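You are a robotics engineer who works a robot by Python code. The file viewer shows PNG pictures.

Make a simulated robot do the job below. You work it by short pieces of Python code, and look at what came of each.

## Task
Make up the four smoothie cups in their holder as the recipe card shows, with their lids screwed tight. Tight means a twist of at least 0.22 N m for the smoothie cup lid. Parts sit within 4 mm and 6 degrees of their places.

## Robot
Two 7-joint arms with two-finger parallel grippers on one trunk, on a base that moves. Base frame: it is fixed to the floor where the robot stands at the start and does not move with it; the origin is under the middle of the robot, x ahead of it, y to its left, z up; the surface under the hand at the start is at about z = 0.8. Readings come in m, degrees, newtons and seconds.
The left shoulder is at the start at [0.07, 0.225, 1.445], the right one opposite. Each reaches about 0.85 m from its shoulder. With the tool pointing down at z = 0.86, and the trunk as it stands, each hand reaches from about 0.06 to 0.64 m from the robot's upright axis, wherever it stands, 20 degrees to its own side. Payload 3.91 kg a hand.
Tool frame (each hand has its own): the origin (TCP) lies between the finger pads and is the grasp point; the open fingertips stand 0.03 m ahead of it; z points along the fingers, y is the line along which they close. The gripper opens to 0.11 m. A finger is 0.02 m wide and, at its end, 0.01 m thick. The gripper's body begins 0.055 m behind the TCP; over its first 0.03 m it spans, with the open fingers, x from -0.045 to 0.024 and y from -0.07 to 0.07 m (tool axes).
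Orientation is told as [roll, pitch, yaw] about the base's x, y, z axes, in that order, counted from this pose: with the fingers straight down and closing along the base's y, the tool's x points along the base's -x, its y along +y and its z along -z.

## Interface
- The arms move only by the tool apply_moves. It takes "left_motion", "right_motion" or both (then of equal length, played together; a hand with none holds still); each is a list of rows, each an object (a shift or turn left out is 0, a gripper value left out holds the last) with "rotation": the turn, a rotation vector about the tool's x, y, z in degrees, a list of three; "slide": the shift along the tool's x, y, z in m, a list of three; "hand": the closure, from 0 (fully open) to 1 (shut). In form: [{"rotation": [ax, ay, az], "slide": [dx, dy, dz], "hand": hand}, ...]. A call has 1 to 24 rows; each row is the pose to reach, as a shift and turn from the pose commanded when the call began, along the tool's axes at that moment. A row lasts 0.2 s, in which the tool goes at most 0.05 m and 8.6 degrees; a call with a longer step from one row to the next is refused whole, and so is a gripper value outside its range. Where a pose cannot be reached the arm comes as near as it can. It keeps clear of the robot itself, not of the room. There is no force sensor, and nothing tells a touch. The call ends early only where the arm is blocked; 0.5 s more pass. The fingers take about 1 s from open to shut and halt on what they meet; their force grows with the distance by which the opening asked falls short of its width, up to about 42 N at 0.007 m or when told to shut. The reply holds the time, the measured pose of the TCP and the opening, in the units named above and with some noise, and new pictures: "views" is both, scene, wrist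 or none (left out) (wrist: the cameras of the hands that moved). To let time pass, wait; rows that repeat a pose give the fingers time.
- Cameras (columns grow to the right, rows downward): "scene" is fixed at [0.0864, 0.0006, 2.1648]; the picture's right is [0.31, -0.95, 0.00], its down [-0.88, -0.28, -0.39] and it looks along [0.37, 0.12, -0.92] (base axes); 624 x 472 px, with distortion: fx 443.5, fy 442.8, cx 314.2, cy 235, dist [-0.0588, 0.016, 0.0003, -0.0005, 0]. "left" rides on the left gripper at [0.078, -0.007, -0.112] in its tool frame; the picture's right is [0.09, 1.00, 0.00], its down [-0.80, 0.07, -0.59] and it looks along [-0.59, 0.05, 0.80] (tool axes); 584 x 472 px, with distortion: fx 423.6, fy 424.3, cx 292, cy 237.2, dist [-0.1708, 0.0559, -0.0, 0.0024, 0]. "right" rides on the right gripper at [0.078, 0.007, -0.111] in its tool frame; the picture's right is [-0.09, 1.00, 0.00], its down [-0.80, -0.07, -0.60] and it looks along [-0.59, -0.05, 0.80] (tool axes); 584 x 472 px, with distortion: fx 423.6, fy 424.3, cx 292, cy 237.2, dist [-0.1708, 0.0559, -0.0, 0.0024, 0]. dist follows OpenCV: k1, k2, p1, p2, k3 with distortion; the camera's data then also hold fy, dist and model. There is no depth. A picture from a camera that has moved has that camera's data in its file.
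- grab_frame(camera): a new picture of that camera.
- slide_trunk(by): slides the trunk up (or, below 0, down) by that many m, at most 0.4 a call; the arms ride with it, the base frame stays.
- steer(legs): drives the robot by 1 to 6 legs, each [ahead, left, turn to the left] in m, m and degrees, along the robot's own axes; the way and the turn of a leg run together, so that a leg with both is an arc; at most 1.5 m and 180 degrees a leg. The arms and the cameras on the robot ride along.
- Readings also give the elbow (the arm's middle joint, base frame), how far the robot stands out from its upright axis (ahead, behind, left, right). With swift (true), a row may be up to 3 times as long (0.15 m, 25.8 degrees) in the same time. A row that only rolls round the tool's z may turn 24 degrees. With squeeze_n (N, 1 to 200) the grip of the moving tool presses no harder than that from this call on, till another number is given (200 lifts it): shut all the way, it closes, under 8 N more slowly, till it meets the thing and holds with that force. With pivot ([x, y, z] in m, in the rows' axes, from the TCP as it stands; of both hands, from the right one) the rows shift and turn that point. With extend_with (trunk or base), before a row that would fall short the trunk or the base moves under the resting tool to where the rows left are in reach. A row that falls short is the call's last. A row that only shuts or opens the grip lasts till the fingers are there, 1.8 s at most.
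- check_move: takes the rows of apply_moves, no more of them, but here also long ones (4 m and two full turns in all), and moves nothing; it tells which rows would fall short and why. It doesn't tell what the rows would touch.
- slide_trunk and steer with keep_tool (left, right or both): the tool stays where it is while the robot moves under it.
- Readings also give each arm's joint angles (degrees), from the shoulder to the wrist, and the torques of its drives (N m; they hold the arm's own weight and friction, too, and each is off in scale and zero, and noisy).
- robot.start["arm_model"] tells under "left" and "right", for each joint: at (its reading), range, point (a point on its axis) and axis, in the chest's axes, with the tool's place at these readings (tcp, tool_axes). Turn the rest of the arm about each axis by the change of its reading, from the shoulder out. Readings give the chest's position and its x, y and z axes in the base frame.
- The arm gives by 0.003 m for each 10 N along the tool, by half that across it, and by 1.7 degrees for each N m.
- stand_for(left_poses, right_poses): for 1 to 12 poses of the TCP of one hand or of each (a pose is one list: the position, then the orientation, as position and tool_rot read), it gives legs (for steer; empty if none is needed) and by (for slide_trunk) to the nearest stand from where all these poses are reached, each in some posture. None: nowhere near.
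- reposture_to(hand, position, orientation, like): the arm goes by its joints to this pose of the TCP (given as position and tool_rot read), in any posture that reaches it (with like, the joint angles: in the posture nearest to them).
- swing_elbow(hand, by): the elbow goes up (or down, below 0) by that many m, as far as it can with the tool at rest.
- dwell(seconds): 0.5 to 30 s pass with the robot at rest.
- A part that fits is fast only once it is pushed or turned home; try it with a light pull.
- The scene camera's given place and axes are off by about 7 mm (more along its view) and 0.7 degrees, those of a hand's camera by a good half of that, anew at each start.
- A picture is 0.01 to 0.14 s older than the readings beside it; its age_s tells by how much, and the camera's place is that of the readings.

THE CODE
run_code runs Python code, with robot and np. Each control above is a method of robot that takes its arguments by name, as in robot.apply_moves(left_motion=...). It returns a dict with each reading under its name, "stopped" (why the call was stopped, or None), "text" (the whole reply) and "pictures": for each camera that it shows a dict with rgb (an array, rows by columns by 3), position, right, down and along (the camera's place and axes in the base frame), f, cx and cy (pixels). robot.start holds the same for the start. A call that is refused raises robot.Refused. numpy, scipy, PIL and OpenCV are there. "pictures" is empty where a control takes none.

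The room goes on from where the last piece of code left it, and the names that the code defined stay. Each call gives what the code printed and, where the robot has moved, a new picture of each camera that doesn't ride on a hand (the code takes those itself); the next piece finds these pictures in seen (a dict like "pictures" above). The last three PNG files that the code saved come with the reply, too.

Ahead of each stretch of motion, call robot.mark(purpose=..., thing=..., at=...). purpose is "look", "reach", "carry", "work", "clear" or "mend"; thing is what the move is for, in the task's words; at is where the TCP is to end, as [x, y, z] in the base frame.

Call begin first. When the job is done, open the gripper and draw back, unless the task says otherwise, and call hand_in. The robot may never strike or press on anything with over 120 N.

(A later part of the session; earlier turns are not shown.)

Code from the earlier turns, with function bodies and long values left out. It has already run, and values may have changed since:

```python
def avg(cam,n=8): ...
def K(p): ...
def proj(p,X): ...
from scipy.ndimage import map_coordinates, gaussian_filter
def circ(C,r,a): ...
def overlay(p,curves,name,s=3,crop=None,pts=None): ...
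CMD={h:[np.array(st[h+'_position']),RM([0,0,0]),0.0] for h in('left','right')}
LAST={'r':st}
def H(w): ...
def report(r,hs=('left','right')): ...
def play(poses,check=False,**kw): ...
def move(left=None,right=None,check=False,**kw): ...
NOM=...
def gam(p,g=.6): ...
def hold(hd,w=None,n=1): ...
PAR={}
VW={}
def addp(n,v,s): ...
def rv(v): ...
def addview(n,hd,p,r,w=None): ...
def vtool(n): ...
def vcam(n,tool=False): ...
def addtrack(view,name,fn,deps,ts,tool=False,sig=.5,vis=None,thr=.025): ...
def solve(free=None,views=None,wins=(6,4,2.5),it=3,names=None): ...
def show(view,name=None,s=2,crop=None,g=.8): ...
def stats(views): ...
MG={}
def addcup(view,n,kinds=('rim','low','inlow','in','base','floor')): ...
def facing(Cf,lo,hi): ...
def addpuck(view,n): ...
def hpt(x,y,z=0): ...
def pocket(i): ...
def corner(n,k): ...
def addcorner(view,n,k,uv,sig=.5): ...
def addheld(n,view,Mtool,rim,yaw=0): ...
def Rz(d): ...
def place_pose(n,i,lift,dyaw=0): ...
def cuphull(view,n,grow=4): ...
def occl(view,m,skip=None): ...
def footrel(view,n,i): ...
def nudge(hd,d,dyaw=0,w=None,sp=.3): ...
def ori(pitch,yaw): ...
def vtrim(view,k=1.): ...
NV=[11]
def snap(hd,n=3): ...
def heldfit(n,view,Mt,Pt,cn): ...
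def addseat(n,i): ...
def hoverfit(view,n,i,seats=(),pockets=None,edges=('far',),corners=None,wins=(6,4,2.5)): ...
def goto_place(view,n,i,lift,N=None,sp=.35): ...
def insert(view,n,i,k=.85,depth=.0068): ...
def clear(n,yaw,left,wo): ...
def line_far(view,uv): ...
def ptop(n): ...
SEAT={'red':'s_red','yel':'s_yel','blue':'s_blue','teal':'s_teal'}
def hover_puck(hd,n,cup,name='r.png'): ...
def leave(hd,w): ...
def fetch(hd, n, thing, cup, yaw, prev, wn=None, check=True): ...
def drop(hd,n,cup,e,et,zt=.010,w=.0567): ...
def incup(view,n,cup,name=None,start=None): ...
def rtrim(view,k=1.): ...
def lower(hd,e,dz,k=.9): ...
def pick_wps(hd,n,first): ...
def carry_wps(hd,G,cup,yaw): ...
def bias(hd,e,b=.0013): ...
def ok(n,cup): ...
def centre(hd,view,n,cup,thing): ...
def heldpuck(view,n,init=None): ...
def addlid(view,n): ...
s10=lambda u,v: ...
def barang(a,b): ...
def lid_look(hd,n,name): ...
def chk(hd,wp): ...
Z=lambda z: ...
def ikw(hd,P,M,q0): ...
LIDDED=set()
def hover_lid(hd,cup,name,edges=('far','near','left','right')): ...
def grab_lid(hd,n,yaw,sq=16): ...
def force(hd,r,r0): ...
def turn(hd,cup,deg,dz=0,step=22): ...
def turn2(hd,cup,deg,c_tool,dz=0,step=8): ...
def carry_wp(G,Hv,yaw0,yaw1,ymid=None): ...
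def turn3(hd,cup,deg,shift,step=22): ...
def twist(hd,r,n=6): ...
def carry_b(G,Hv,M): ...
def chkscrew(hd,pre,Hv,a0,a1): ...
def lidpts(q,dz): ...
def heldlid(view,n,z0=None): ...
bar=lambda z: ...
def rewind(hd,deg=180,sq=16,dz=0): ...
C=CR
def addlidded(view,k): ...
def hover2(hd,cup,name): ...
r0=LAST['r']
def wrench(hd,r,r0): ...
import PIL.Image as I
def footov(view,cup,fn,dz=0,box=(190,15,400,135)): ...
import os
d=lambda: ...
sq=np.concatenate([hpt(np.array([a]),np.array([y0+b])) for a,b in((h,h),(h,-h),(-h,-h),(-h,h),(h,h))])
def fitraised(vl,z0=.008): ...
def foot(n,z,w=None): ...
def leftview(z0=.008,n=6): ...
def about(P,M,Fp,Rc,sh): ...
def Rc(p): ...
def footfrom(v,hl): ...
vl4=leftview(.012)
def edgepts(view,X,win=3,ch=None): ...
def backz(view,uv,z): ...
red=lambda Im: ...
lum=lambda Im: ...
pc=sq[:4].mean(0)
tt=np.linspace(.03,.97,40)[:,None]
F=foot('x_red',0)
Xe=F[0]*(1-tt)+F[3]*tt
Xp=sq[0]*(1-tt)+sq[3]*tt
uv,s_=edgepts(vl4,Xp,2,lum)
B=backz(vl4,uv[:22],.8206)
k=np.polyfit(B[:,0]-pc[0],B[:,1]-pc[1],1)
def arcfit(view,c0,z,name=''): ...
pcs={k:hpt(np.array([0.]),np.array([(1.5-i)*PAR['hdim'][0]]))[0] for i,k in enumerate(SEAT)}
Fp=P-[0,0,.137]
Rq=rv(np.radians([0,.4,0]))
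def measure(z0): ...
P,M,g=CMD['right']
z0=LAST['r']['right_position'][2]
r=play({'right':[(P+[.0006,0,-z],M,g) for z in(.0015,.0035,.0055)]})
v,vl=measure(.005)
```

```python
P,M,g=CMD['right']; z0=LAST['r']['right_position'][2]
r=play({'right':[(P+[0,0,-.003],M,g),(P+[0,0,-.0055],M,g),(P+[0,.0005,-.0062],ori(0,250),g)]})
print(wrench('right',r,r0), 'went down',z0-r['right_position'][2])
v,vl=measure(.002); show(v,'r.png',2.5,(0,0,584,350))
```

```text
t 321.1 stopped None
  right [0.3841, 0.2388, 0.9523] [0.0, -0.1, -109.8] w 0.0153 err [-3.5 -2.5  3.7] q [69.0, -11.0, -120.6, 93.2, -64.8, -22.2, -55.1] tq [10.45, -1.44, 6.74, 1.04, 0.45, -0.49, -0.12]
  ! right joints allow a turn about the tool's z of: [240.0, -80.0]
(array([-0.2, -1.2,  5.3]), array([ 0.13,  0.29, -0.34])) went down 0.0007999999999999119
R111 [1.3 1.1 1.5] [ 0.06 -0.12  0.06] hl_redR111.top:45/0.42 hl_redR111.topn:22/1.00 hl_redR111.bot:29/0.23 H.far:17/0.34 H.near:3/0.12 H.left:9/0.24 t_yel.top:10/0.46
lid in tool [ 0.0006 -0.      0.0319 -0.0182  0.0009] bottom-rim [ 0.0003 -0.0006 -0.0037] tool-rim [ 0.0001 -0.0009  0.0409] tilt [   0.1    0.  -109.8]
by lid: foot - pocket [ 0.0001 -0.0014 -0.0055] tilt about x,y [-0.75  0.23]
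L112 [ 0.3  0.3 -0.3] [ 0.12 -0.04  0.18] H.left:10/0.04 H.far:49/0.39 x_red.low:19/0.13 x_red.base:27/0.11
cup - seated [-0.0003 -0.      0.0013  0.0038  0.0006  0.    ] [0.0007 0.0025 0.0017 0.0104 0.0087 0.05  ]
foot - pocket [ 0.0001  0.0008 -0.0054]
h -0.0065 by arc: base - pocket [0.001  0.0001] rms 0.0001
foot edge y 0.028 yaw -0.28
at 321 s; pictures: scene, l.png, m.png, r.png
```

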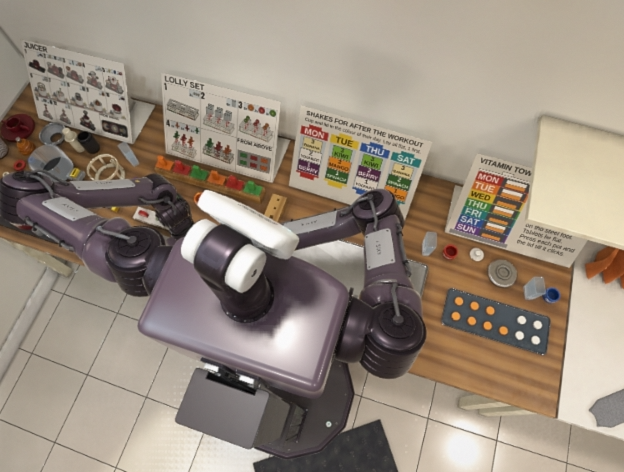

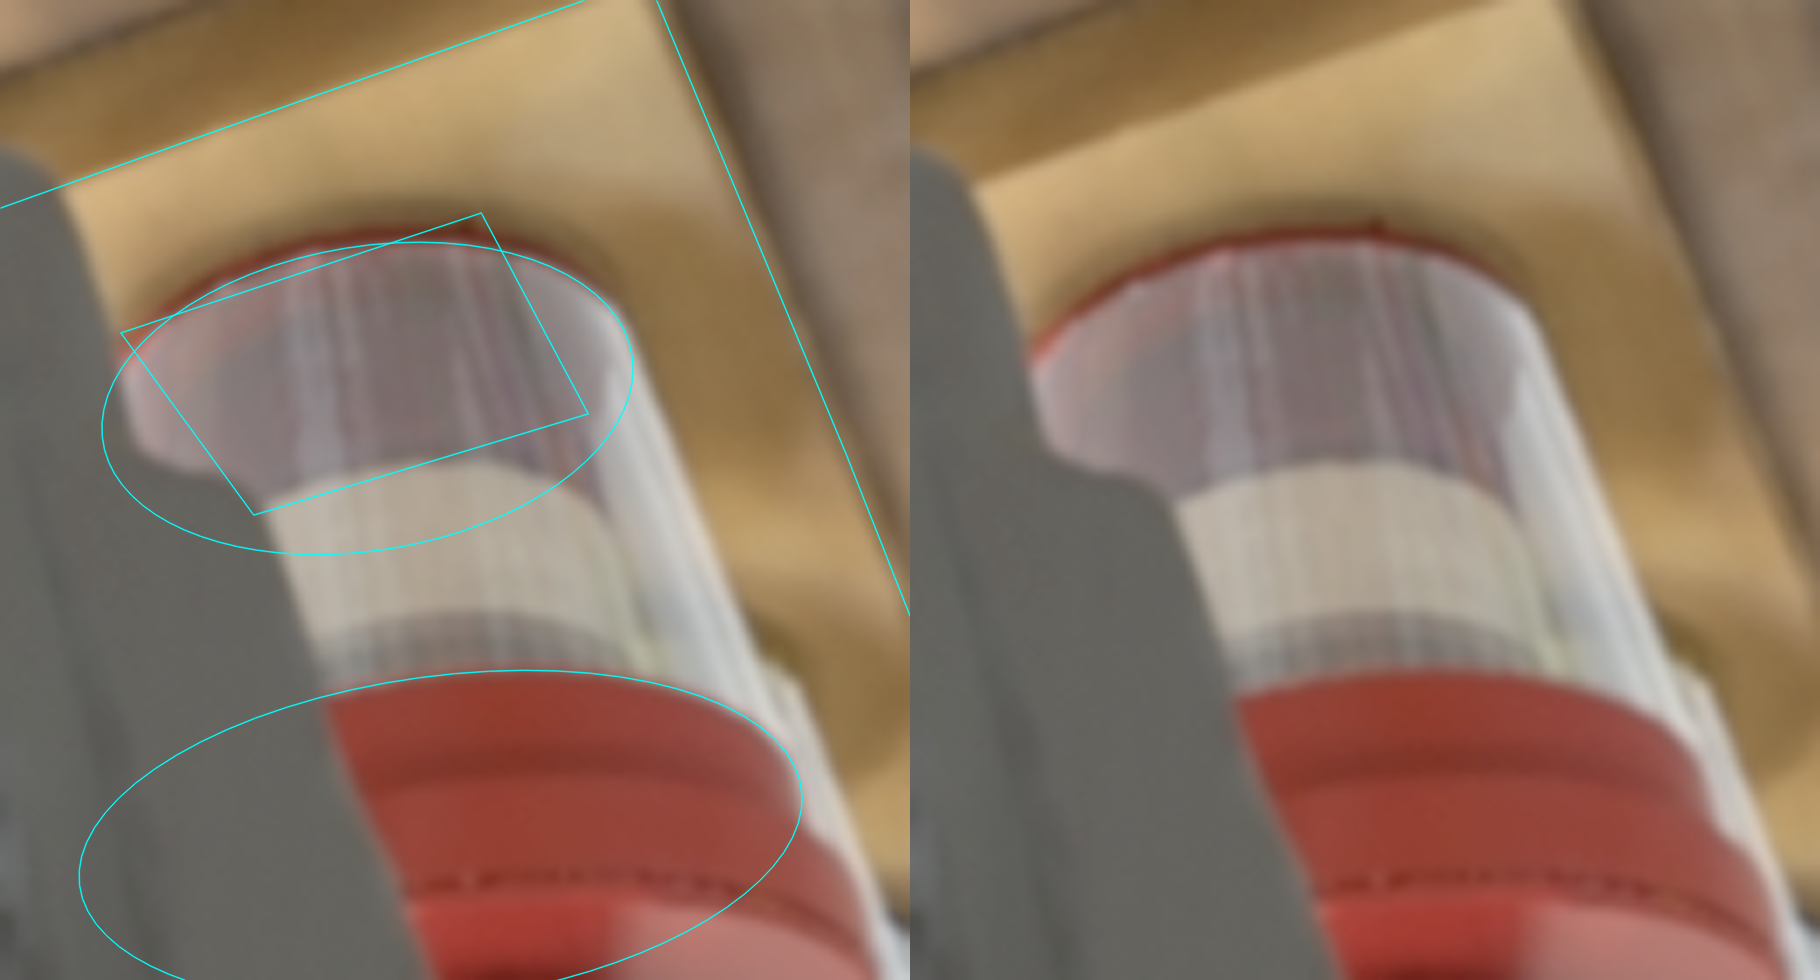

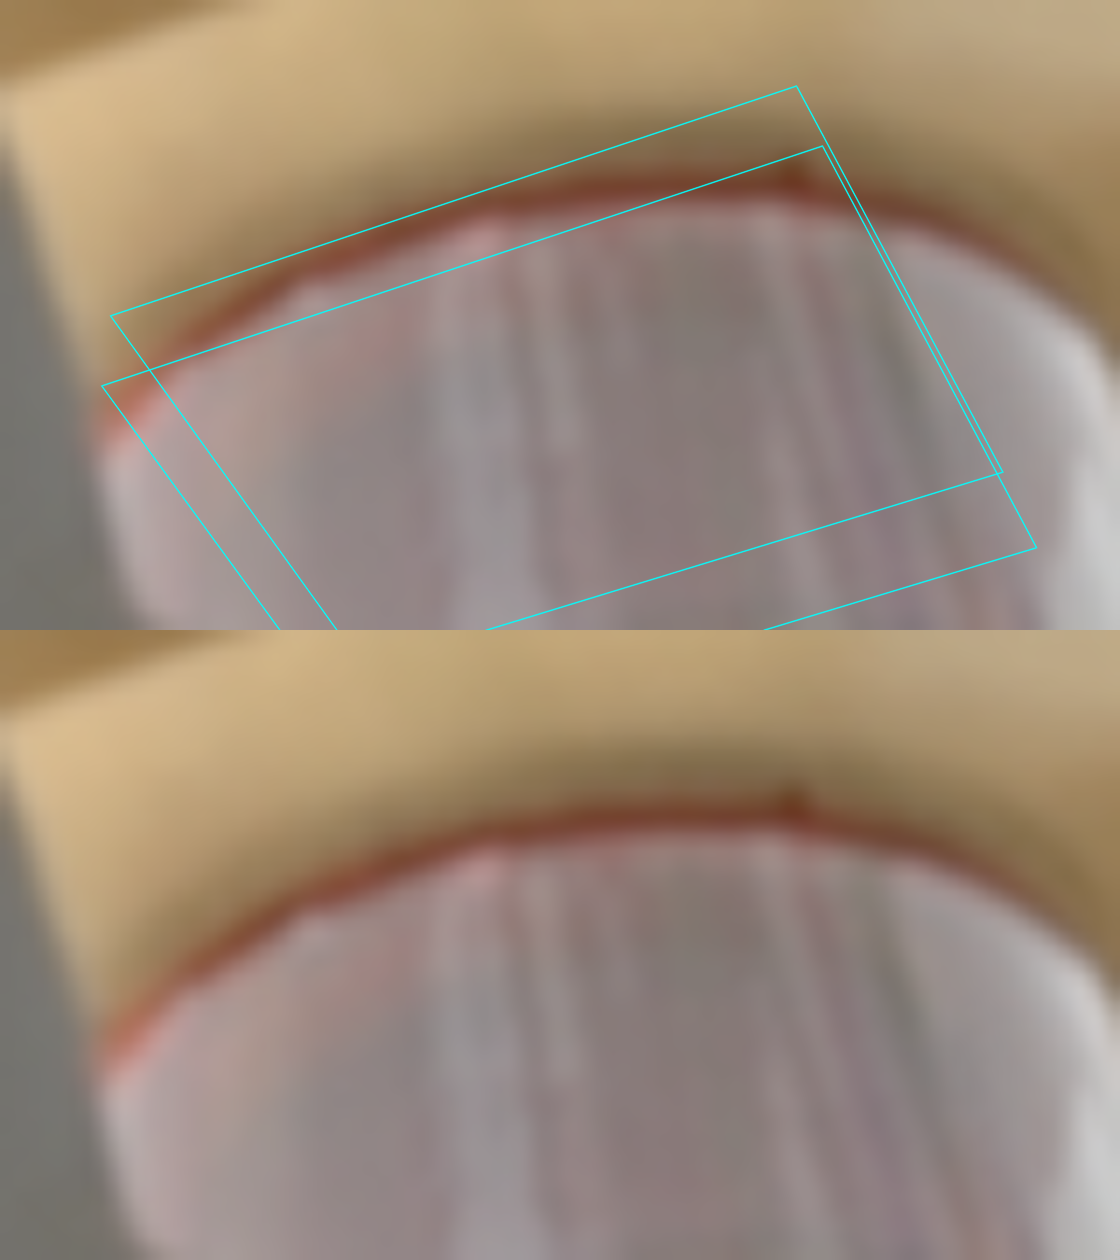

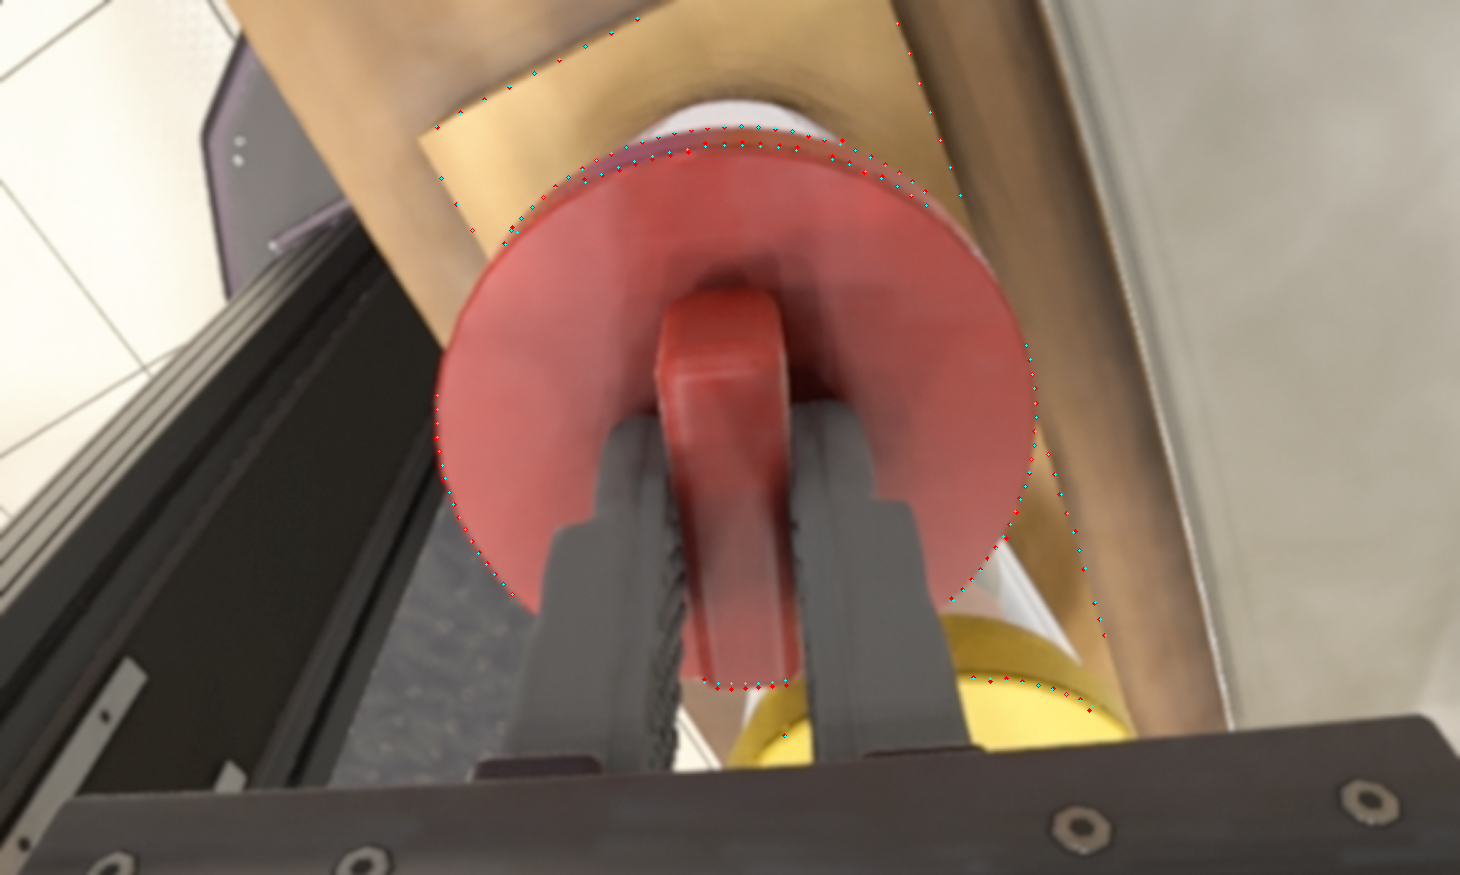

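```python
robot.mark(purpose='work',thing='red smoothie cup lid',at=(C+[0,0,.04]).tolist())
r=turn3('right','red',200,[0,.0003,0])
v,e,hl=hover2('right','red','r.png'); vl=leftview(.001); os.remove('m.png')
```

```text
t 323.5 stopped None
  right [0.3857, 0.239, 0.9486] [0.3, -0.5, 50.1] w 0.0153 err [-1.9 -2.6  0. ] q [55.8, -3.7, -107.9, 91.2, -74.6, -34.7, 135.4] tq [9.38, -3.86, 7.17, 2.54, -0.12, -0.13, -0.05]
  ! right joints allow a turn about the tool's z of: [40.0, -150.0]
  turned 200 lag [0.3 0.5 0.1] tq7 -0.05 z 0.9486
R113 [0.7 0.  0.4] [-0.08 -0.    0.06] hl_redR113.top:45/0.18 hl_redR113.topn:18/0.59 hl_redR113.bot:21/0.16 H.far:3/0.14 H.left:2/0.20 t_yel.top:30/0.62
lid in tool [ 0.0002 -0.      0.0324 -0.016  -0.0001] bottom-rim [ 0.0006 -0.0016 -0.0075] tool-rim [ 0.0005 -0.0019  0.0376] tilt [ 0.2 -0.4 50.2]
L114 [-0.1  0.3 -0.3] [0.12 0.03 0.25] H.left:10/0.05 H.far:48/0.45 x_red.low:19/0.12 x_red.base:27/0.11
cup - seated [-0.0007  0.0002  0.0024  0.0088 -0.0009  0.    ] [0.0007 0.0025 0.0017 0.0104 0.0087 0.05  ]
foot - pocket [-0.0001  0.0015 -0.0043]
at 324 s; pictures: scene, r.png, l.png
```

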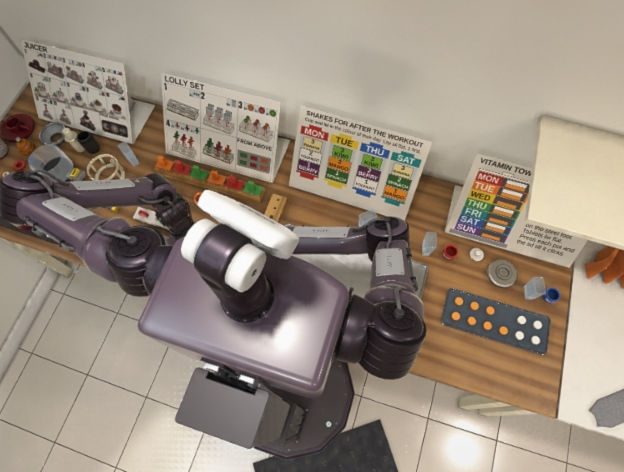

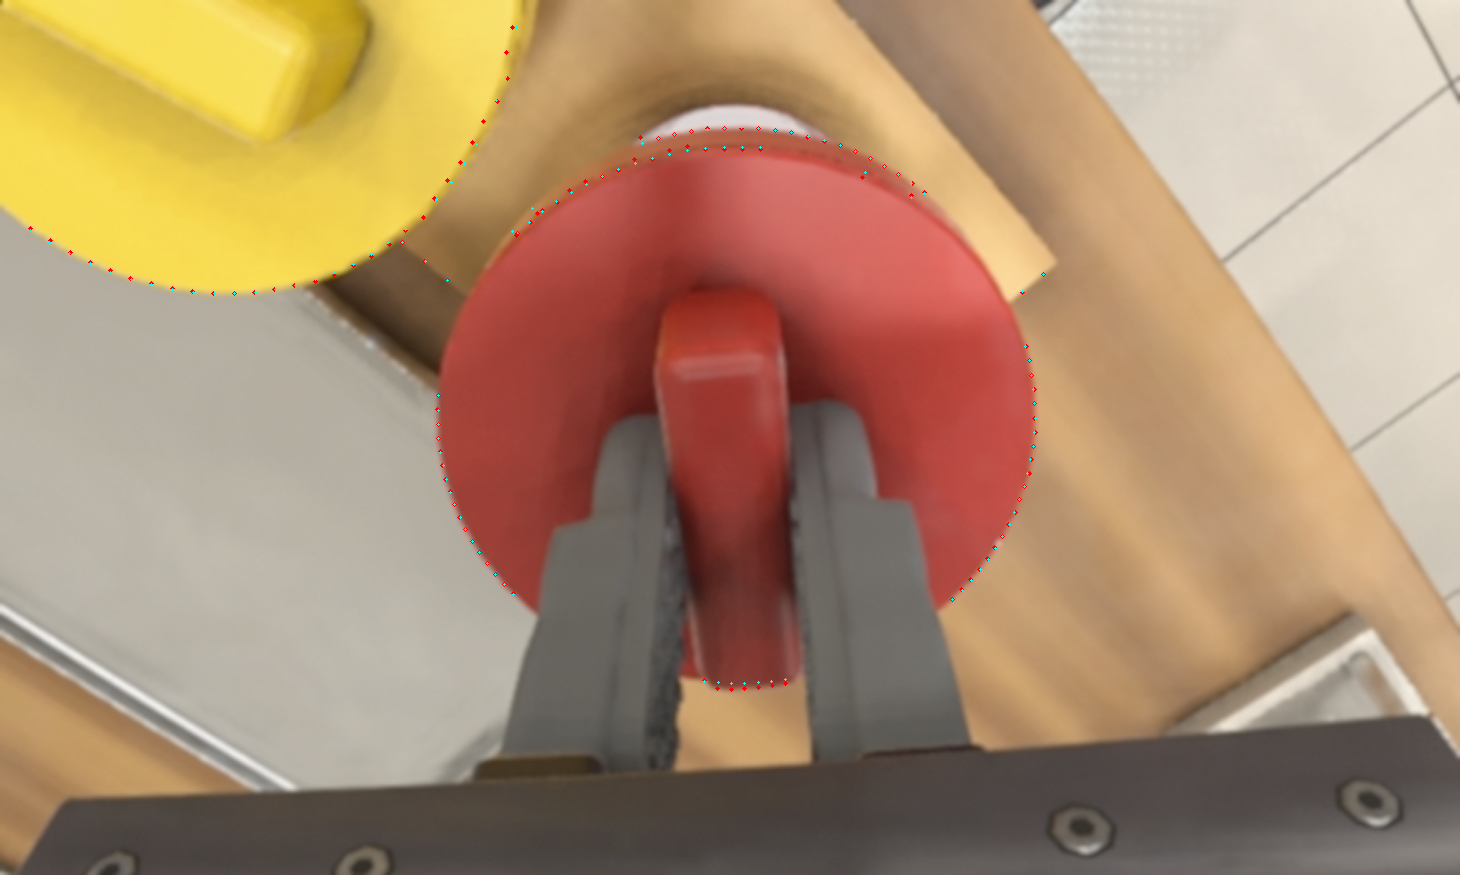

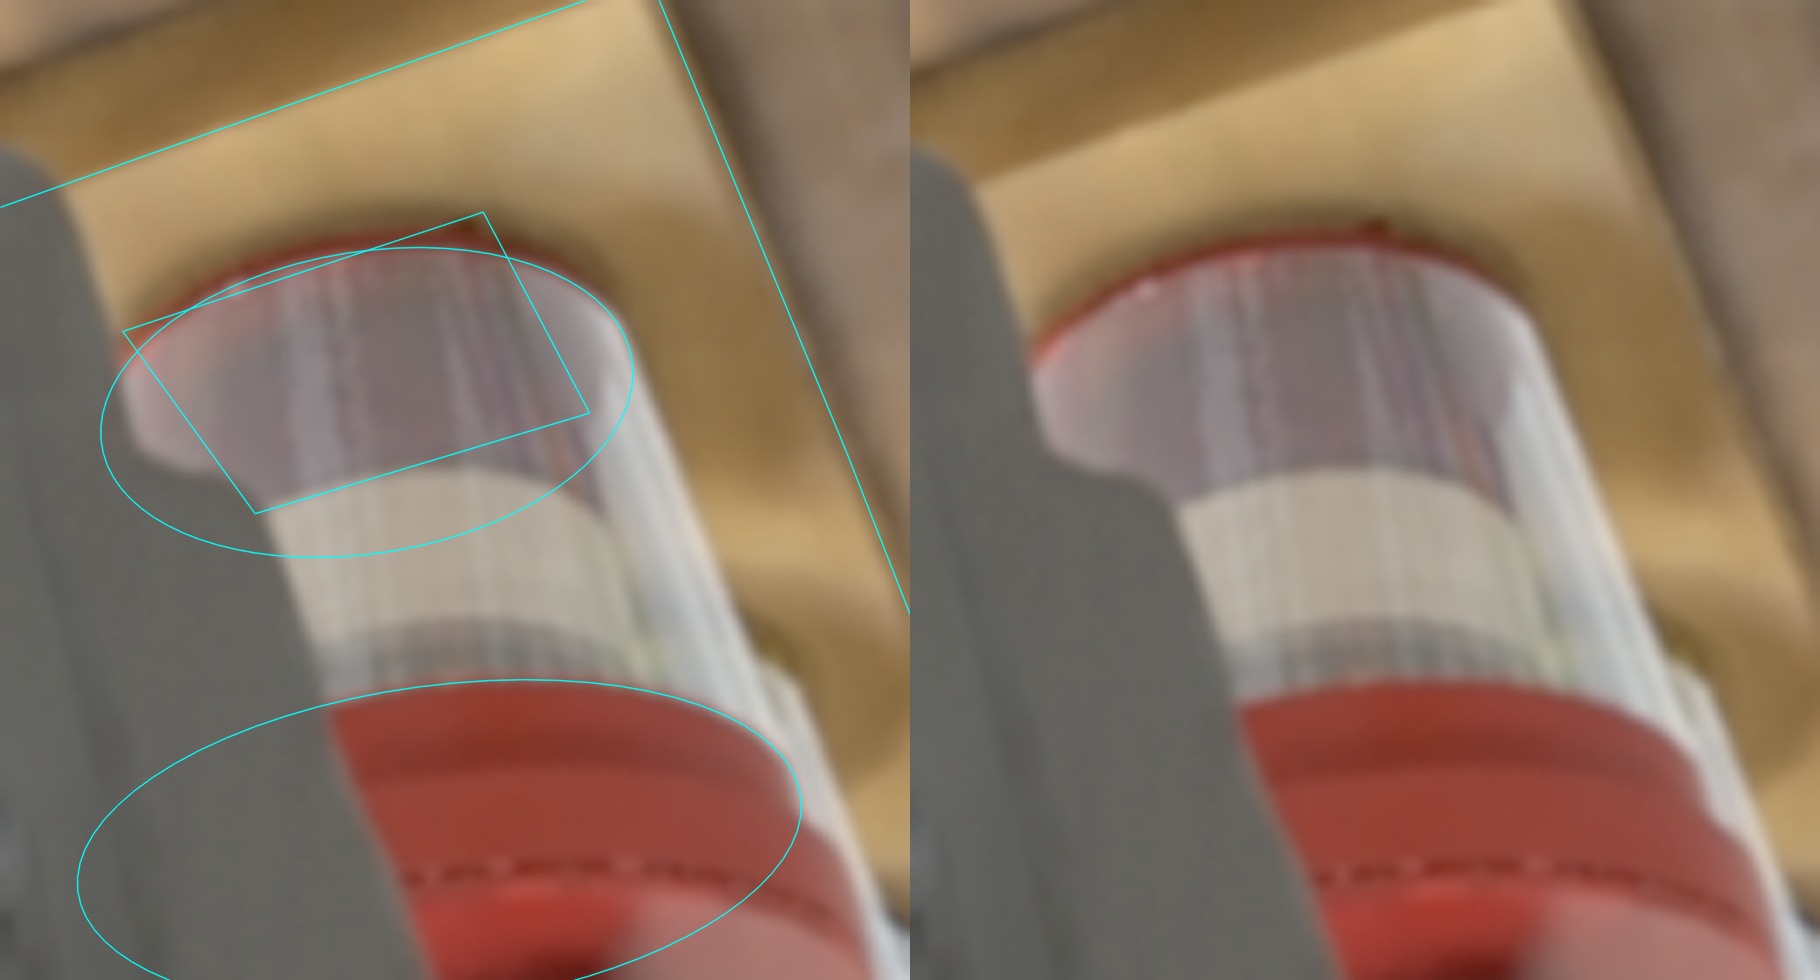

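```python
P,M,g=CMD['right']; go=H(.068); sh=np.array([0,.0012,.0045]); s=(M.T@sh).tolist()
mot=[{'hand':go},{'slide':s,'hand':go}]+[{'slide':s,'rotation':[0,0,-float(x)],'hand':go} for x in np.linspace(0,180,9)[1:]]+[{'slide':s,'rotation':[0,0,-180],'hand':go},{'slide':s,'rotation':[0,0,-180],'hand':1.0}]
r=robot.apply_moves(right_motion=mot,squeeze_n=16); CMD['right']=[P+sh,M@rv(np.array([0,0,-np.pi])),1.0]; report(r,['right'])
assert .012<r['right_grip_width']<.017
r=turn3('right','red',125,[0,0,-.002])
v,e,hl=hover2('right','red','r.png'); vl=leftview(.001); os.remove('m.png')
```

```text
t 329.9 stopped None
  right [0.3851, 0.2412, 0.9525] [-0.2, -0.2, -129.8] w 0.0153 err [-2.5 -1.6 -0.6] q [69.8, -11.2, -120.8, 93.7, -64.2, -21.5, -34.7] tq [10.91, -2.54, 8.53, 1.84, 0.11, 0.03, -0.13]
  ! right joints allow a turn about the tool's z of: [220.0, -70.0]
t 331.7 stopped None
  right [0.3841, 0.2402, 0.9505] [-0.2, 0.0, 105.5] w 0.0151 err [-3.5 -2.6 -0.6] q [57.3, -5.1, -109.4, 90.9, -74.3, -33.2, 81.8] tq [10.8, -3.84, 8.72, 3.1, 0.44, -0.1, -0.03]
  ! right joints allow a turn about the tool's z of: [100.0, -140.0]
  turned 325 lag [-0.2  0.   0.5] tq7 -0.03 z 0.9505
R115 [ 1.  -0.5  1.1] [-0.01 -0.07  0.  ] hl_redR115.top:45/0.31 hl_redR115.topn:25/0.98 hl_redR115.bot:17/1.65 H.far:7/0.21 H.near:7/0.24 t_yel.top:16/0.48
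lid in tool [ 0.0004  0.0001  0.0357 -0.0747  0.0007] bottom-rim [-0.0001 -0.0005 -0.0086] tool-rim [-0.0001 -0.001   0.0398] tilt [ -0.2   0.1 105.5]
L116 [ 0.   0.2 -0.3] [ 0.11 -0.01  0.23] H.left:10/0.04 H.far:48/0.45 x_red.low:18/0.09 x_red.base:27/0.12
cup - seated [-0.0013  0.0001  0.0012  0.0022 -0.0005  0.    ] [0.0007 0.0025 0.0017 0.0105 0.0088 0.05  ]
foot - pocket [-0.0008  0.0008 -0.0056]
at 332 s; pictures: scene, r.png, l.png
```

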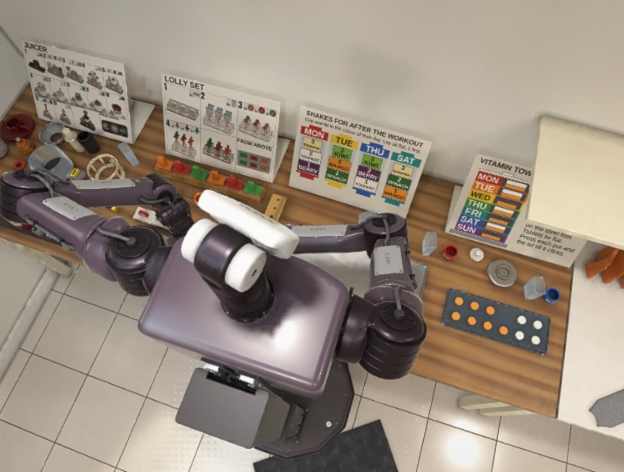

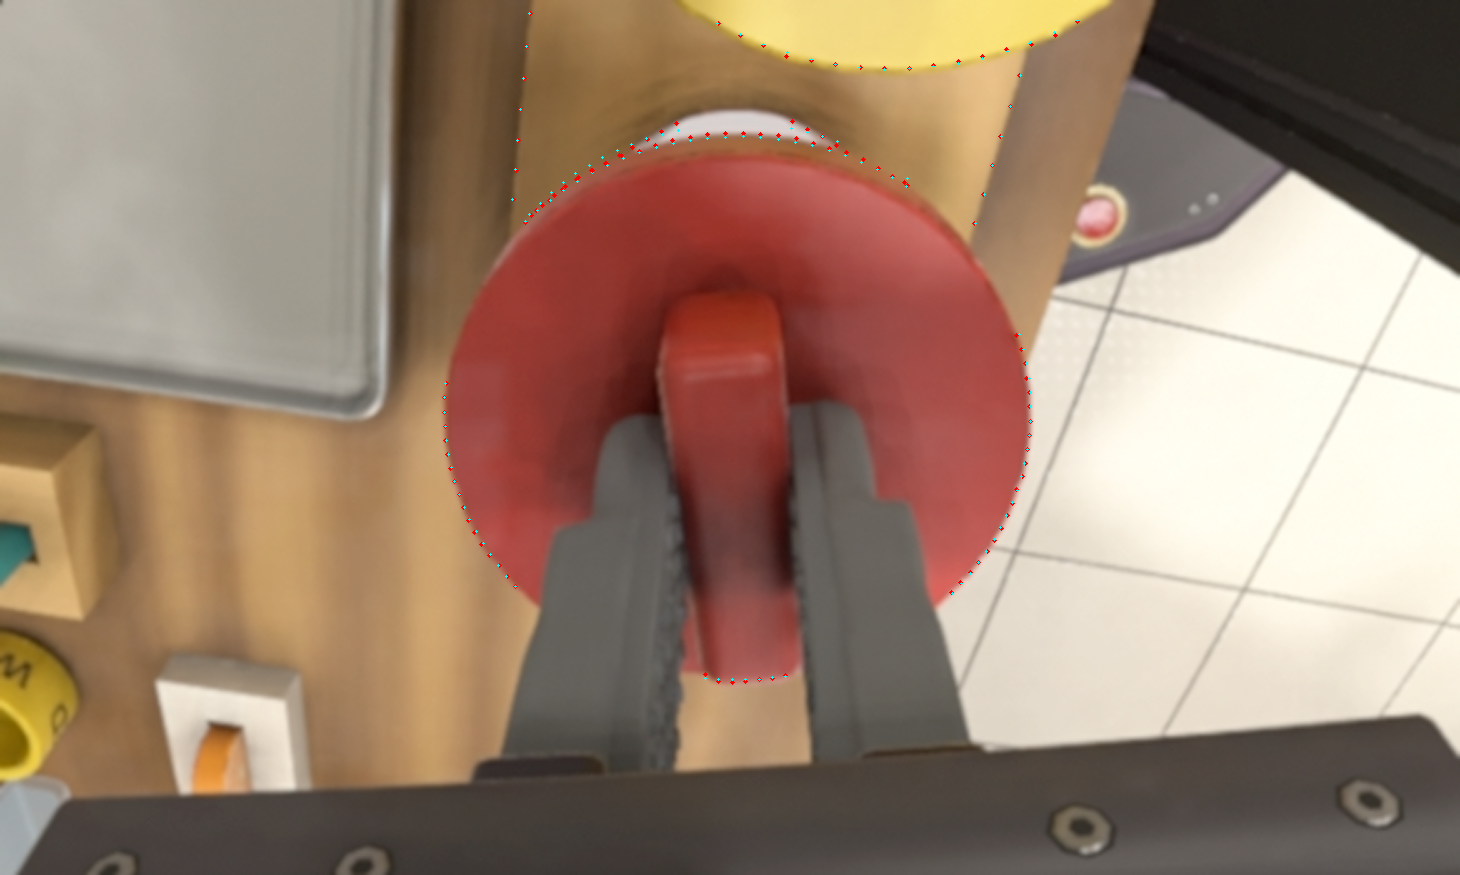

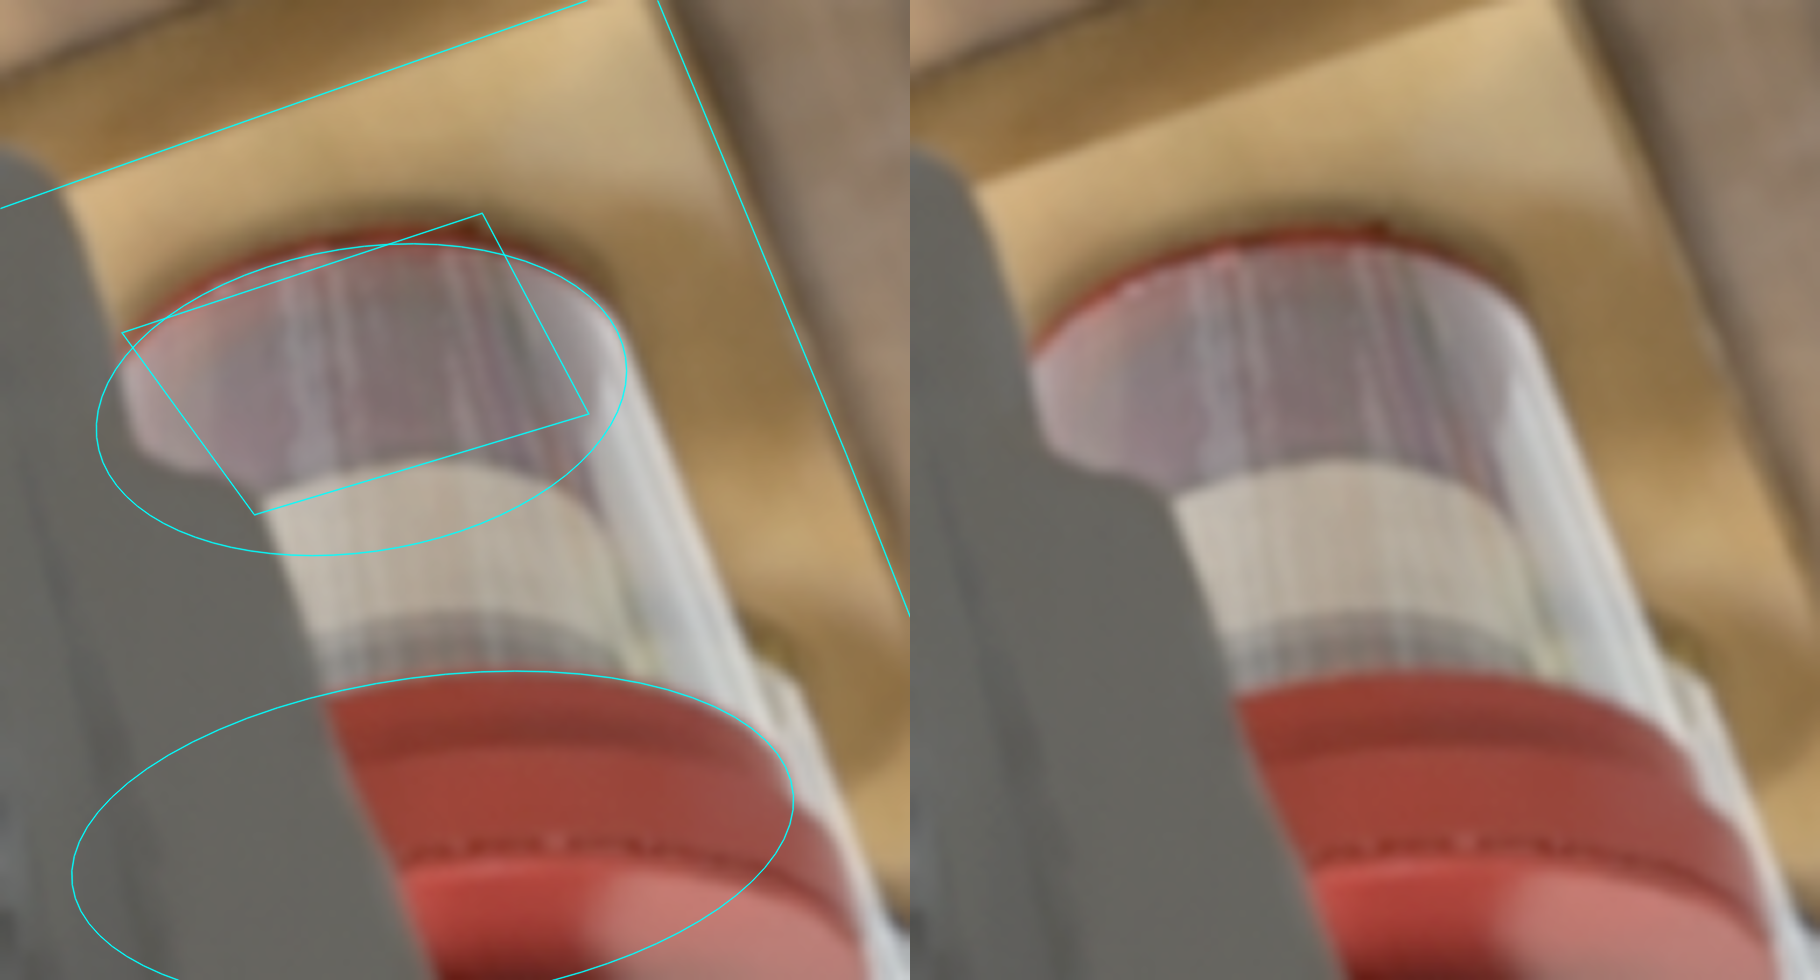

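```python
r=turn2('right','red',22,(-.0006,0),dz=.0003); t1=twist('right',r,0)[0]; print(t1)
if t1<.33:
    r=turn2('right','red',float(np.clip((.40-t1)/.019,5,13)),(-.0006,0),dz=.0001); print(twist('right',r,0))
```

```text
t 332.7 None turned 347 lag 0.4 tq [9.94, -3.73, 8.53, 3.16, 0.53, -0.1, 0.14] z 0.9502 w 0.0151 j7 104.6
0.203
t 333.7 None turned 357.36842105263156 lag 1.07 tq [9.58, -3.08, 8.1, 3.37, 0.28, 0.03, 0.34] z 0.9502 w 0.0152 j7 114.5
(np.float64(0.403), 1)
at 334 s; pictures: scene
```

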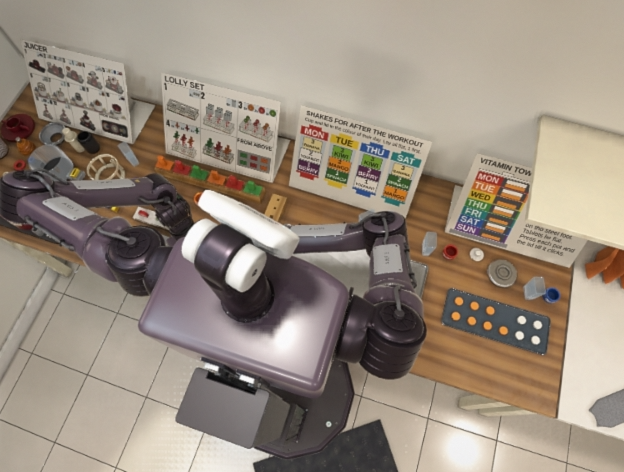

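```python
LIDDED.add('red')
sc=seen['scene']
def backp(cam,u,z):
    X=np.array([.7,0,z])
    for _ in range(10):
        r_=proj(cam,X[None])[0]-u; J=np.array([(proj(cam,(X+dd)[None])[0]-proj(cam,X[None])[0])/1e-4 for dd in([1e-4,0,0],[0,1e-4,0])]).T; X[:2]-=np.linalg.solve(J,r_)
    return X.round(3)
print('card foot',backp(sc,np.array([290,188.]),.8),backp(sc,np.array([404,220.]),.8),'lolly card',backp(sc,np.array([270,181.]),.8))
P0=CMD['right'][0].copy(); Pe=np.array([.55,.085,1.03])
wp=[(P0+[0,0,.035],None,.032,.7,0),(P0+[.025,-.015,.065],ori(-3,88),.032,1,.02),(Pe,ori(-36,180),.032,.9)]
print(chk('right',wp))
Me=ori(-36,180); print('camera',Pe+Me@np.array([.078,0,-.112]))
cam=dict(vcam(v)); t_,Rm_=NOM['right']; cam['position']=Pe+Me@t_; cam['right'],cam['down'],cam['along']=(Me@Rm_).T
print(proj(cam,np.array([[.42,.286,.826],[.42,-.118,.826],[.428,.286,.891],[.428,-.118,.891],[.42,.085,.826],[.428,.085,.891],[.385,.085,.94]])).round(0))
```

```text
card foot [0.782 0.315 0.8  ] [ 0.785 -0.094  0.8  ] lolly card [0.787 0.392 0.8  ]
(18, 'every row is in reach')
camera [0.6789 0.085  1.0748]
[[ 56.  67.]
 [541.  22.]
 [ 37. 127.]
 [570.  82.]
 [290.  35.]
 [294.  96.]
 [301. 184.]]
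at 334 s; pictures: scene
```

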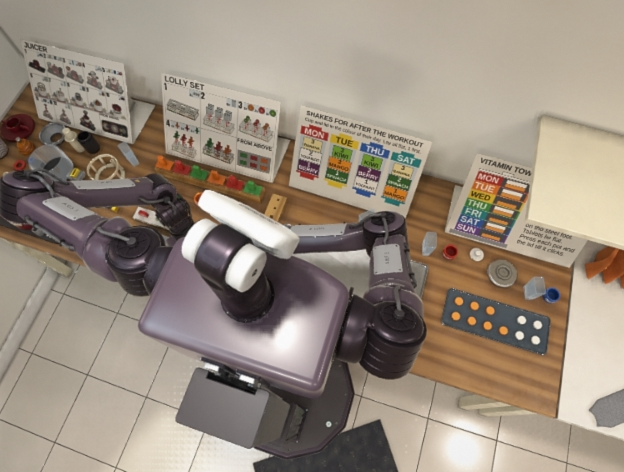

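```python
Pe=np.array([.555,.08,1.03])
wp=[(P0+[0,0,.035],None,.032,.7,0),(P0+[.025,-.015,.065],ori(-3,88),.032,1,.02),(Pe,ori(-32,180),.032,.9)]
t=chk('right',wp); print(t); assert 'every row' in t[1]
robot.mark(purpose='clear',thing='red smoothie cup lid',at=Pe.tolist())
play({'right':hold('right',.032)})
move(right=wp)
NV[0]+=1; vf='R'+str(NV[0]); addview(vf,'right',avg('right',8),LAST['r'])
im=gam(vcam(vf),.8)['rgb'][:240][::-1,::-1]
I.fromarray(np.ascontiguousarray(im)).resize((584*3,720),I.BICUBIC).save('r.png')
```

```text
(18, 'every row is in reach')
t 335.2 stopped None
  right [0.384, 0.2408, 0.9531] [-0.1, -0.1, 73.0] w 0.0324 err [-3.3 -2.1  2.4] q [58.4, -5.6, -109.9, 91.4, -74.2, -32.1, 115.3] tq [11.05, -4.24, 8.6, 3.04, 0.09, -0.03, -0.12]
  ! right joints allow a turn about the tool's z of: [60.0, -140.0]
t 339.2 stopped None
  right [0.5537, 0.0772, 1.0317] [-0.6, -31.9, -179.5] w 0.0324 err [-1.3 -2.8  1.7] q [89.4, 10.7, -125.9, 78.1, -66.9, 36.0, -25.1] tq [18.43, 1.37, 8.02, -0.89, -0.15, 0.18, 0.0]
  ! right joints allow a turn about the tool's z of: [200.0, -160.0]
at 339 s; pictures: scene, r.png
```

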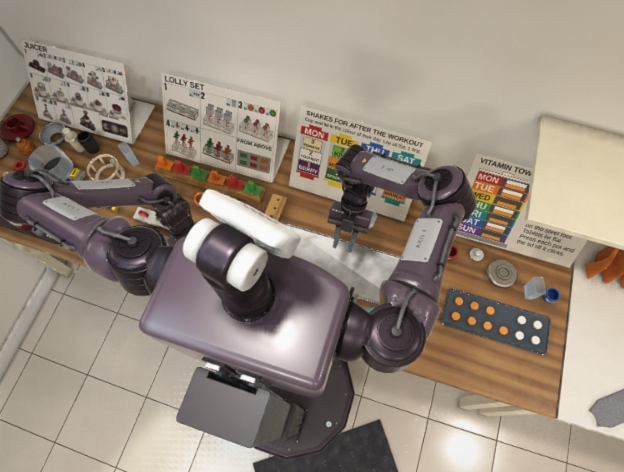

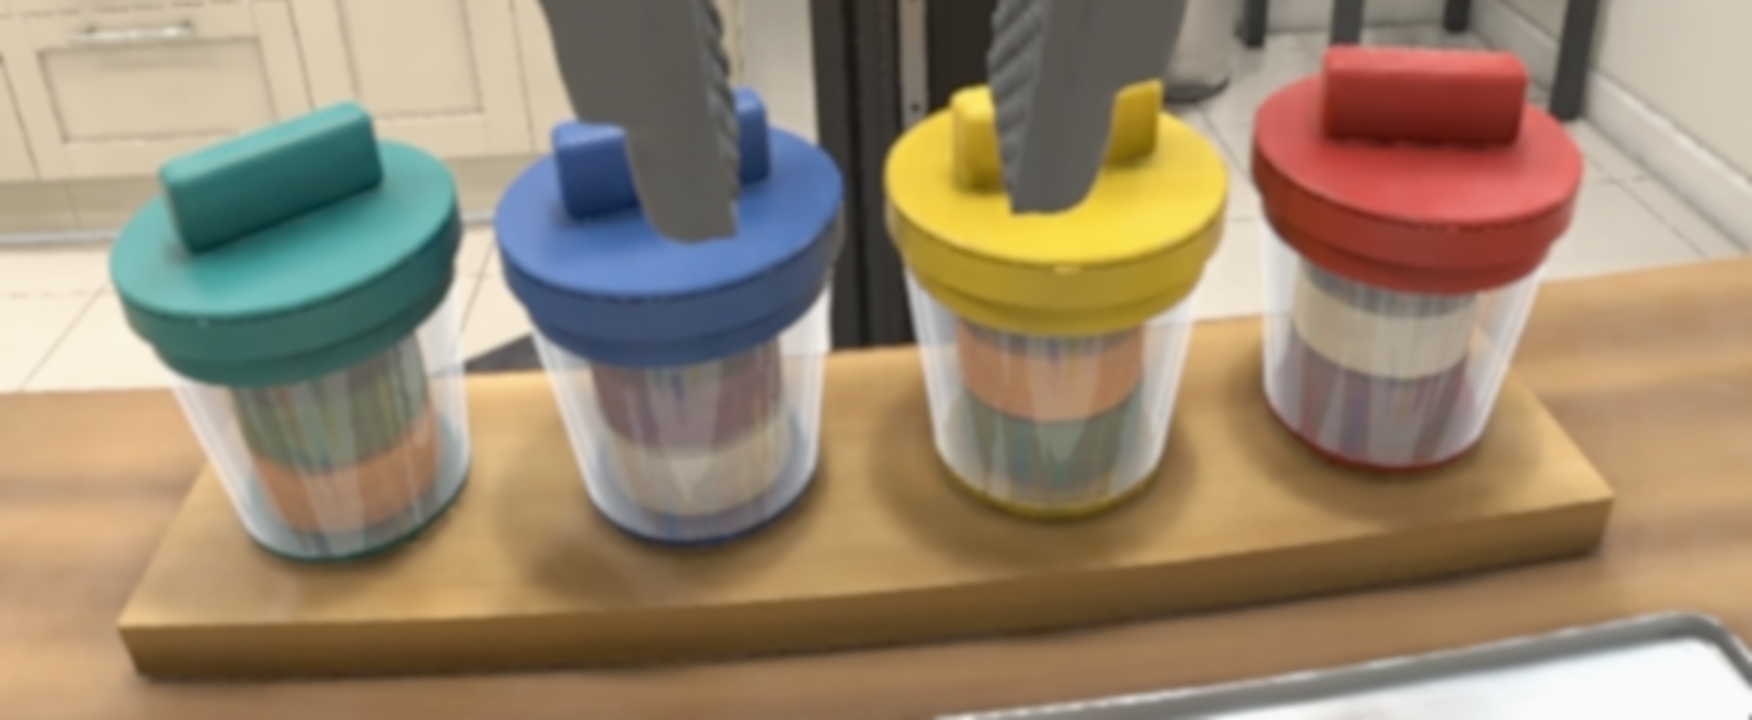

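```python
print({k:PAR[k].round(4) for k in PAR if not k.startswith(('v_','hl_','h_','l_','c_'))})
d=lambda:PAR['hdim']
addtrack(vf,'H.far',lambda t:hpt(d()[3],t*d()[2]),['hold','hdim'],np.linspace(-.97,.97,50),thr=.015)
addtrack(vf,'H.left',lambda t:hpt(t*d()[3],d()[2]),['hold','hdim'],np.linspace(-.2,.9,10),thr=.015)
addtrack(vf,'H.right',lambda t:hpt(t*d()[3],-d()[2]),['hold','hdim'],np.linspace(-.2,.9,10),thr=.015)
addp('v_'+vf,np.zeros(6),[.001]*3+[np.radians(.25)]*3); solve(['v_'+vf],[vf],wins=(5,3,2),names=['H.']); stats([vf])
for k in SEAT:
    n='f_'+k; MG[n]=np.eye(3); q0=np.r_[pcs[k][:2],.9125,0,0,0]; addp(n,q0,[.001,.001,.006,.01,.01,.05]); PAR[n]=q0.copy()
    addcup(vf,n,('low','base')); solve([n],[vf],wins=(4,2.5),names=[n]); print(k,'cup - pocket',(PAR[n]-q0).round(4))
stats([vf])
```

```text
{'m_left': array([ 0.0027, -0.0028,  0.0078, -0.0041, -0.003 , -0.003 ]), 'm_right': array([ 0.001 , -0.0006,  0.0012, -0.0001,  0.0004,  0.0023]), 'g': array([ 0.0093,  0.0289,  0.0002,  0.0232, -0.0639,  0.0454,  0.0249]), 'tz': array([0.8005]), 'cup': array([0.0979, 0.0419, 0.0393, 0.0217, 0.034 , 0.0117, 0.0124, 0.031 , 0.0457]), 'pz': array([0.8037]), 'big': array([0.0267, 0.0217]), 'kiwi': array([0.0232, 0.0181]), 'ban': array([0.0167, 0.0191]), 'p_kiwiL': array([0.5984, 0.2722]), 'p_berryF': array([0.5963, 0.2037]), 'p_berryN': array([0.5051, 0.1547]), 'p_spinL': array([0.5181, 0.2318]), 'p_yogL': array([0.5784, 0.1386]), 'p_spinM': array([0.5124, 0.0449]), 'p_mangoF': array([0.5961, 0.0487]), 'p_mangoN': array([ 0.5101, -0.0777]), 'p_kiwiR': array([ 0.498 , -0.1436]), 'p_banN': array([ 0.507 , -0.0196]), 'p_banF': array([ 0.5769, -0.0214]), 'p_yogR': array([ 0.5921, -0.1093]), 'hold': array([0.3856, 0.0843, 0.0003, 0.8206]), 'hdim': array([0.1039, 0.0476, 0.2098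, 0.0527]), 's_yel': array([0.3852, 0.1359, 0.9132, 0.002 , 0.0028, 0.    ]), 's_red': array([ 0.3857,  0.2405,  0.9118,  0.0006, -0.003 ,  0.    ]), 's_blue': array([0.3848, 0.0316, 0.9129, 0.0015, 0.0005, 0.    ]), 's_teal': array([ 0.3856, -0.072 ,  0.912 ,  0.0021,  0.0008,  0.    ]), 'hp_mangoNR26': array([-0.0013, -0.0001,  0.019 , -0.0171, -0.0005]), 'hp_mangoNR27': array([ 0.001 ,  0.0008,  0.0132, -0.0127, -0.0036]), 'in_mangoN': array([ 0.3852, -0.072 ,  0.8493]), 'hp_yogRR29': array([-0.001 , -0.0001,  0.0167, -0.0152,  0.0015]), 'in_yogR': array([0.3834, 0.0314, 0.8514]), 'hp_spinMR31': array([-0.0012, -0.0002,  0.0193, -0.0207,  0.0002]), 'in_spinM': array([ 0.3855, -0.0719,  0.873 ]), 'hp_banNR37': array([-0.0006,  0.    ,  0.0187, -0.0175,  0.0006]), 'in_banN': array([ 0.3862, -0.0711,  0.8938]), 'hp_berryNL40': array([ 0.0018, -0.    ,  0.0206,  0.0002, -0.0027]), 'in_berryN': array([0.3836, 0.2415, 0.8496]), 'hp_spinLL42': array([ 0.0004,  0.0001,  0.0187, -0.0215, -0.0015]), 'in_spinL': array([0.3838, 0.1366, 0.8509]), 'hp_berryFL44': array([-0.    ,  0.0002,  0.023 , -0.0237, -0.0018]), 'in_berryF': array([0.3844, 0.0315, 0.8739]), 'hp_yogLL49': array([-0.0004, -0.    ,  0.0209, -0.017 ,  0.0003]), 'in_yogL': array([0.3857, 0.2405, 0.8701]), 'hp_mangoFL54': array([ 0.    ,  0.0001,  0.0209, -0.0165, -0.0008]), 'in_mangoF': array([0.3853, 0.1351, 0.8743]), 'hp_kiwiLL58': array([-0.0008, -0.    ,  0.0225,  0.0624,  0.0008]), 'in_kiwiL': array([0.3854, 0.1354, 0.8941]), 'hp_banFL62': array([-0.0026,  0.0001,  0.0184,  0.2229,  0.0003]), 'in_banF': array([0.3862, 0.2403, 0.893 ]), 'lid': array([0.0458, 0.0127]), 'hp_kiwiRR65': array([-0.0017, -0.    ,  0.0239,  0.0667,  0.0007]), 'in_kiwiR': array([0.3853, 0.0322, 0.8934]), 't_yel': array([0.3852, 0.1359,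 0.9167]), 'x_red': array([ 0.3844,  0.2406,  0.913 ,  0.0028, -0.0035,  0.    ])}
R117 [ 1.8  0.2 -0.3] [ 0.12 -0.32 -0.05] H.far:50/0.15 H.left:9/0.11 H.right:10/0.16
red cup - pocket [-0.0001 -0.0003  0.0003 -0.0016 -0.0067  0.    ]
yel cup - pocket [ 0.0001 -0.0006  0.0001  0.0021 -0.0101  0.    ]
blue cup - pocket [ 0.0001 -0.0003  0.0004  0.0022 -0.005   0.    ]
teal cup - pocket [ 0.0001 -0.0003  0.0003  0.0002 -0.0037  0.    ]
R117 [ 1.8  0.2 -0.3] [ 0.12 -0.32 -0.05] H.far:50/0.15 H.left:9/0.11 H.right:10/0.16 f_red.low:36/0.16 f_red.base:34/0.16 f_yel.low:34/0.27 f_yel.base:33/0.17 f_blue.low:35/0.16 f_blue.base:33/0.13 f_teal.low:36/0.21 f_teal.base:34/0.16
at 339 s; pictures: none, as the robot has not moved
```

```python
TOP={'red':'ban','yel':'kiwi','blue':'kiwi','teal':'ban'}
def layers(view,k,s=7,half=(52,45),zc=.862,flip=True,g_=.75):
    cam=vcam(view); c=PAR['f_'+k][:2]; a0=np.arctan2(cam['position'][1]-c[1],cam['position'][0]-c[0]); an=a0+np.linspace(-1.5,1.5,40); rb,hb=PAR['big']; rt,ht=PAR[TOP[k]]; z1=.8282
    cur=[circ((*c,z1),rb,an),circ((*c,z1+hb),rb,an),circ((*c,z1+2*hb),rb,an),circ((*c,z1+2*hb),rt,an)]
    for sg in(0,-1): cur+=[np.array([cur[0][sg],cur[2][sg]]),np.array([cur[3][sg],cur[3][sg]+[0,0,ht]])]
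    uv=proj(cam,np.array([[c[0]+.015*np.cos(a0),c[1]+.015*np.sin(a0),zc]]))[0]; x0=int(np.clip(uv[0]-half[0],0,584-2*half[0])); y0=int(np.clip(uv[1]-half[1],0,472-2*half[1])); bx=(x0,y0,x0+2*half[0],y0+2*half[1])
    a=overlay(gam(cam,g_),cur,None,s,bx); b=overlay(gam(cam,g_),[],None,s,bx)
    return np.hstack([a[::-1,::-1],b[::-1,::-1]])
I.fromarray(np.vstack([layers(vf,'teal'),layers(vf,'blue')])).save('a.png')
I.fromarray(np.vstack([layers(vf,'yel'),layers(vf,'red')])).save('b.png')
NV[0]+=1; vlf='L'+str(NV[0]); addview(vlf,'left',avg('left',8),LAST['r'])
addtrack(vlf,'H.left',lambda t:hpt(t*d()[3],d()[2]),['hold','hdim'],np.linspace(-.9,.9,16),thr=.015)
addtrack(vlf,'H.far',lambda t:hpt(d()[3],t*d()[2]),['hold','hdim'],np.linspace(-.97,.97,50),thr=.015); addcup(vlf,'f_red',('low','base'))
addp('v_'+vlf,np.zeros(6),[.001]*3+[np.radians(.25)]*3); solve(['v_'+vlf],[vlf],wins=(5,3,2),names=['H.','f_']); stats([vlf])
I.fromarray(layers(vlf,'red',8)).save('c.png')
```

```text
L118 [ 1.4  0.3 -0.5] [ 0.09 -0.07  0.07] H.left:10/0.11 H.far:48/0.27 f_red.low:19/0.07 f_red.base:27/0.20
at 339 s; pictures: a.png, b.png, c.png
```

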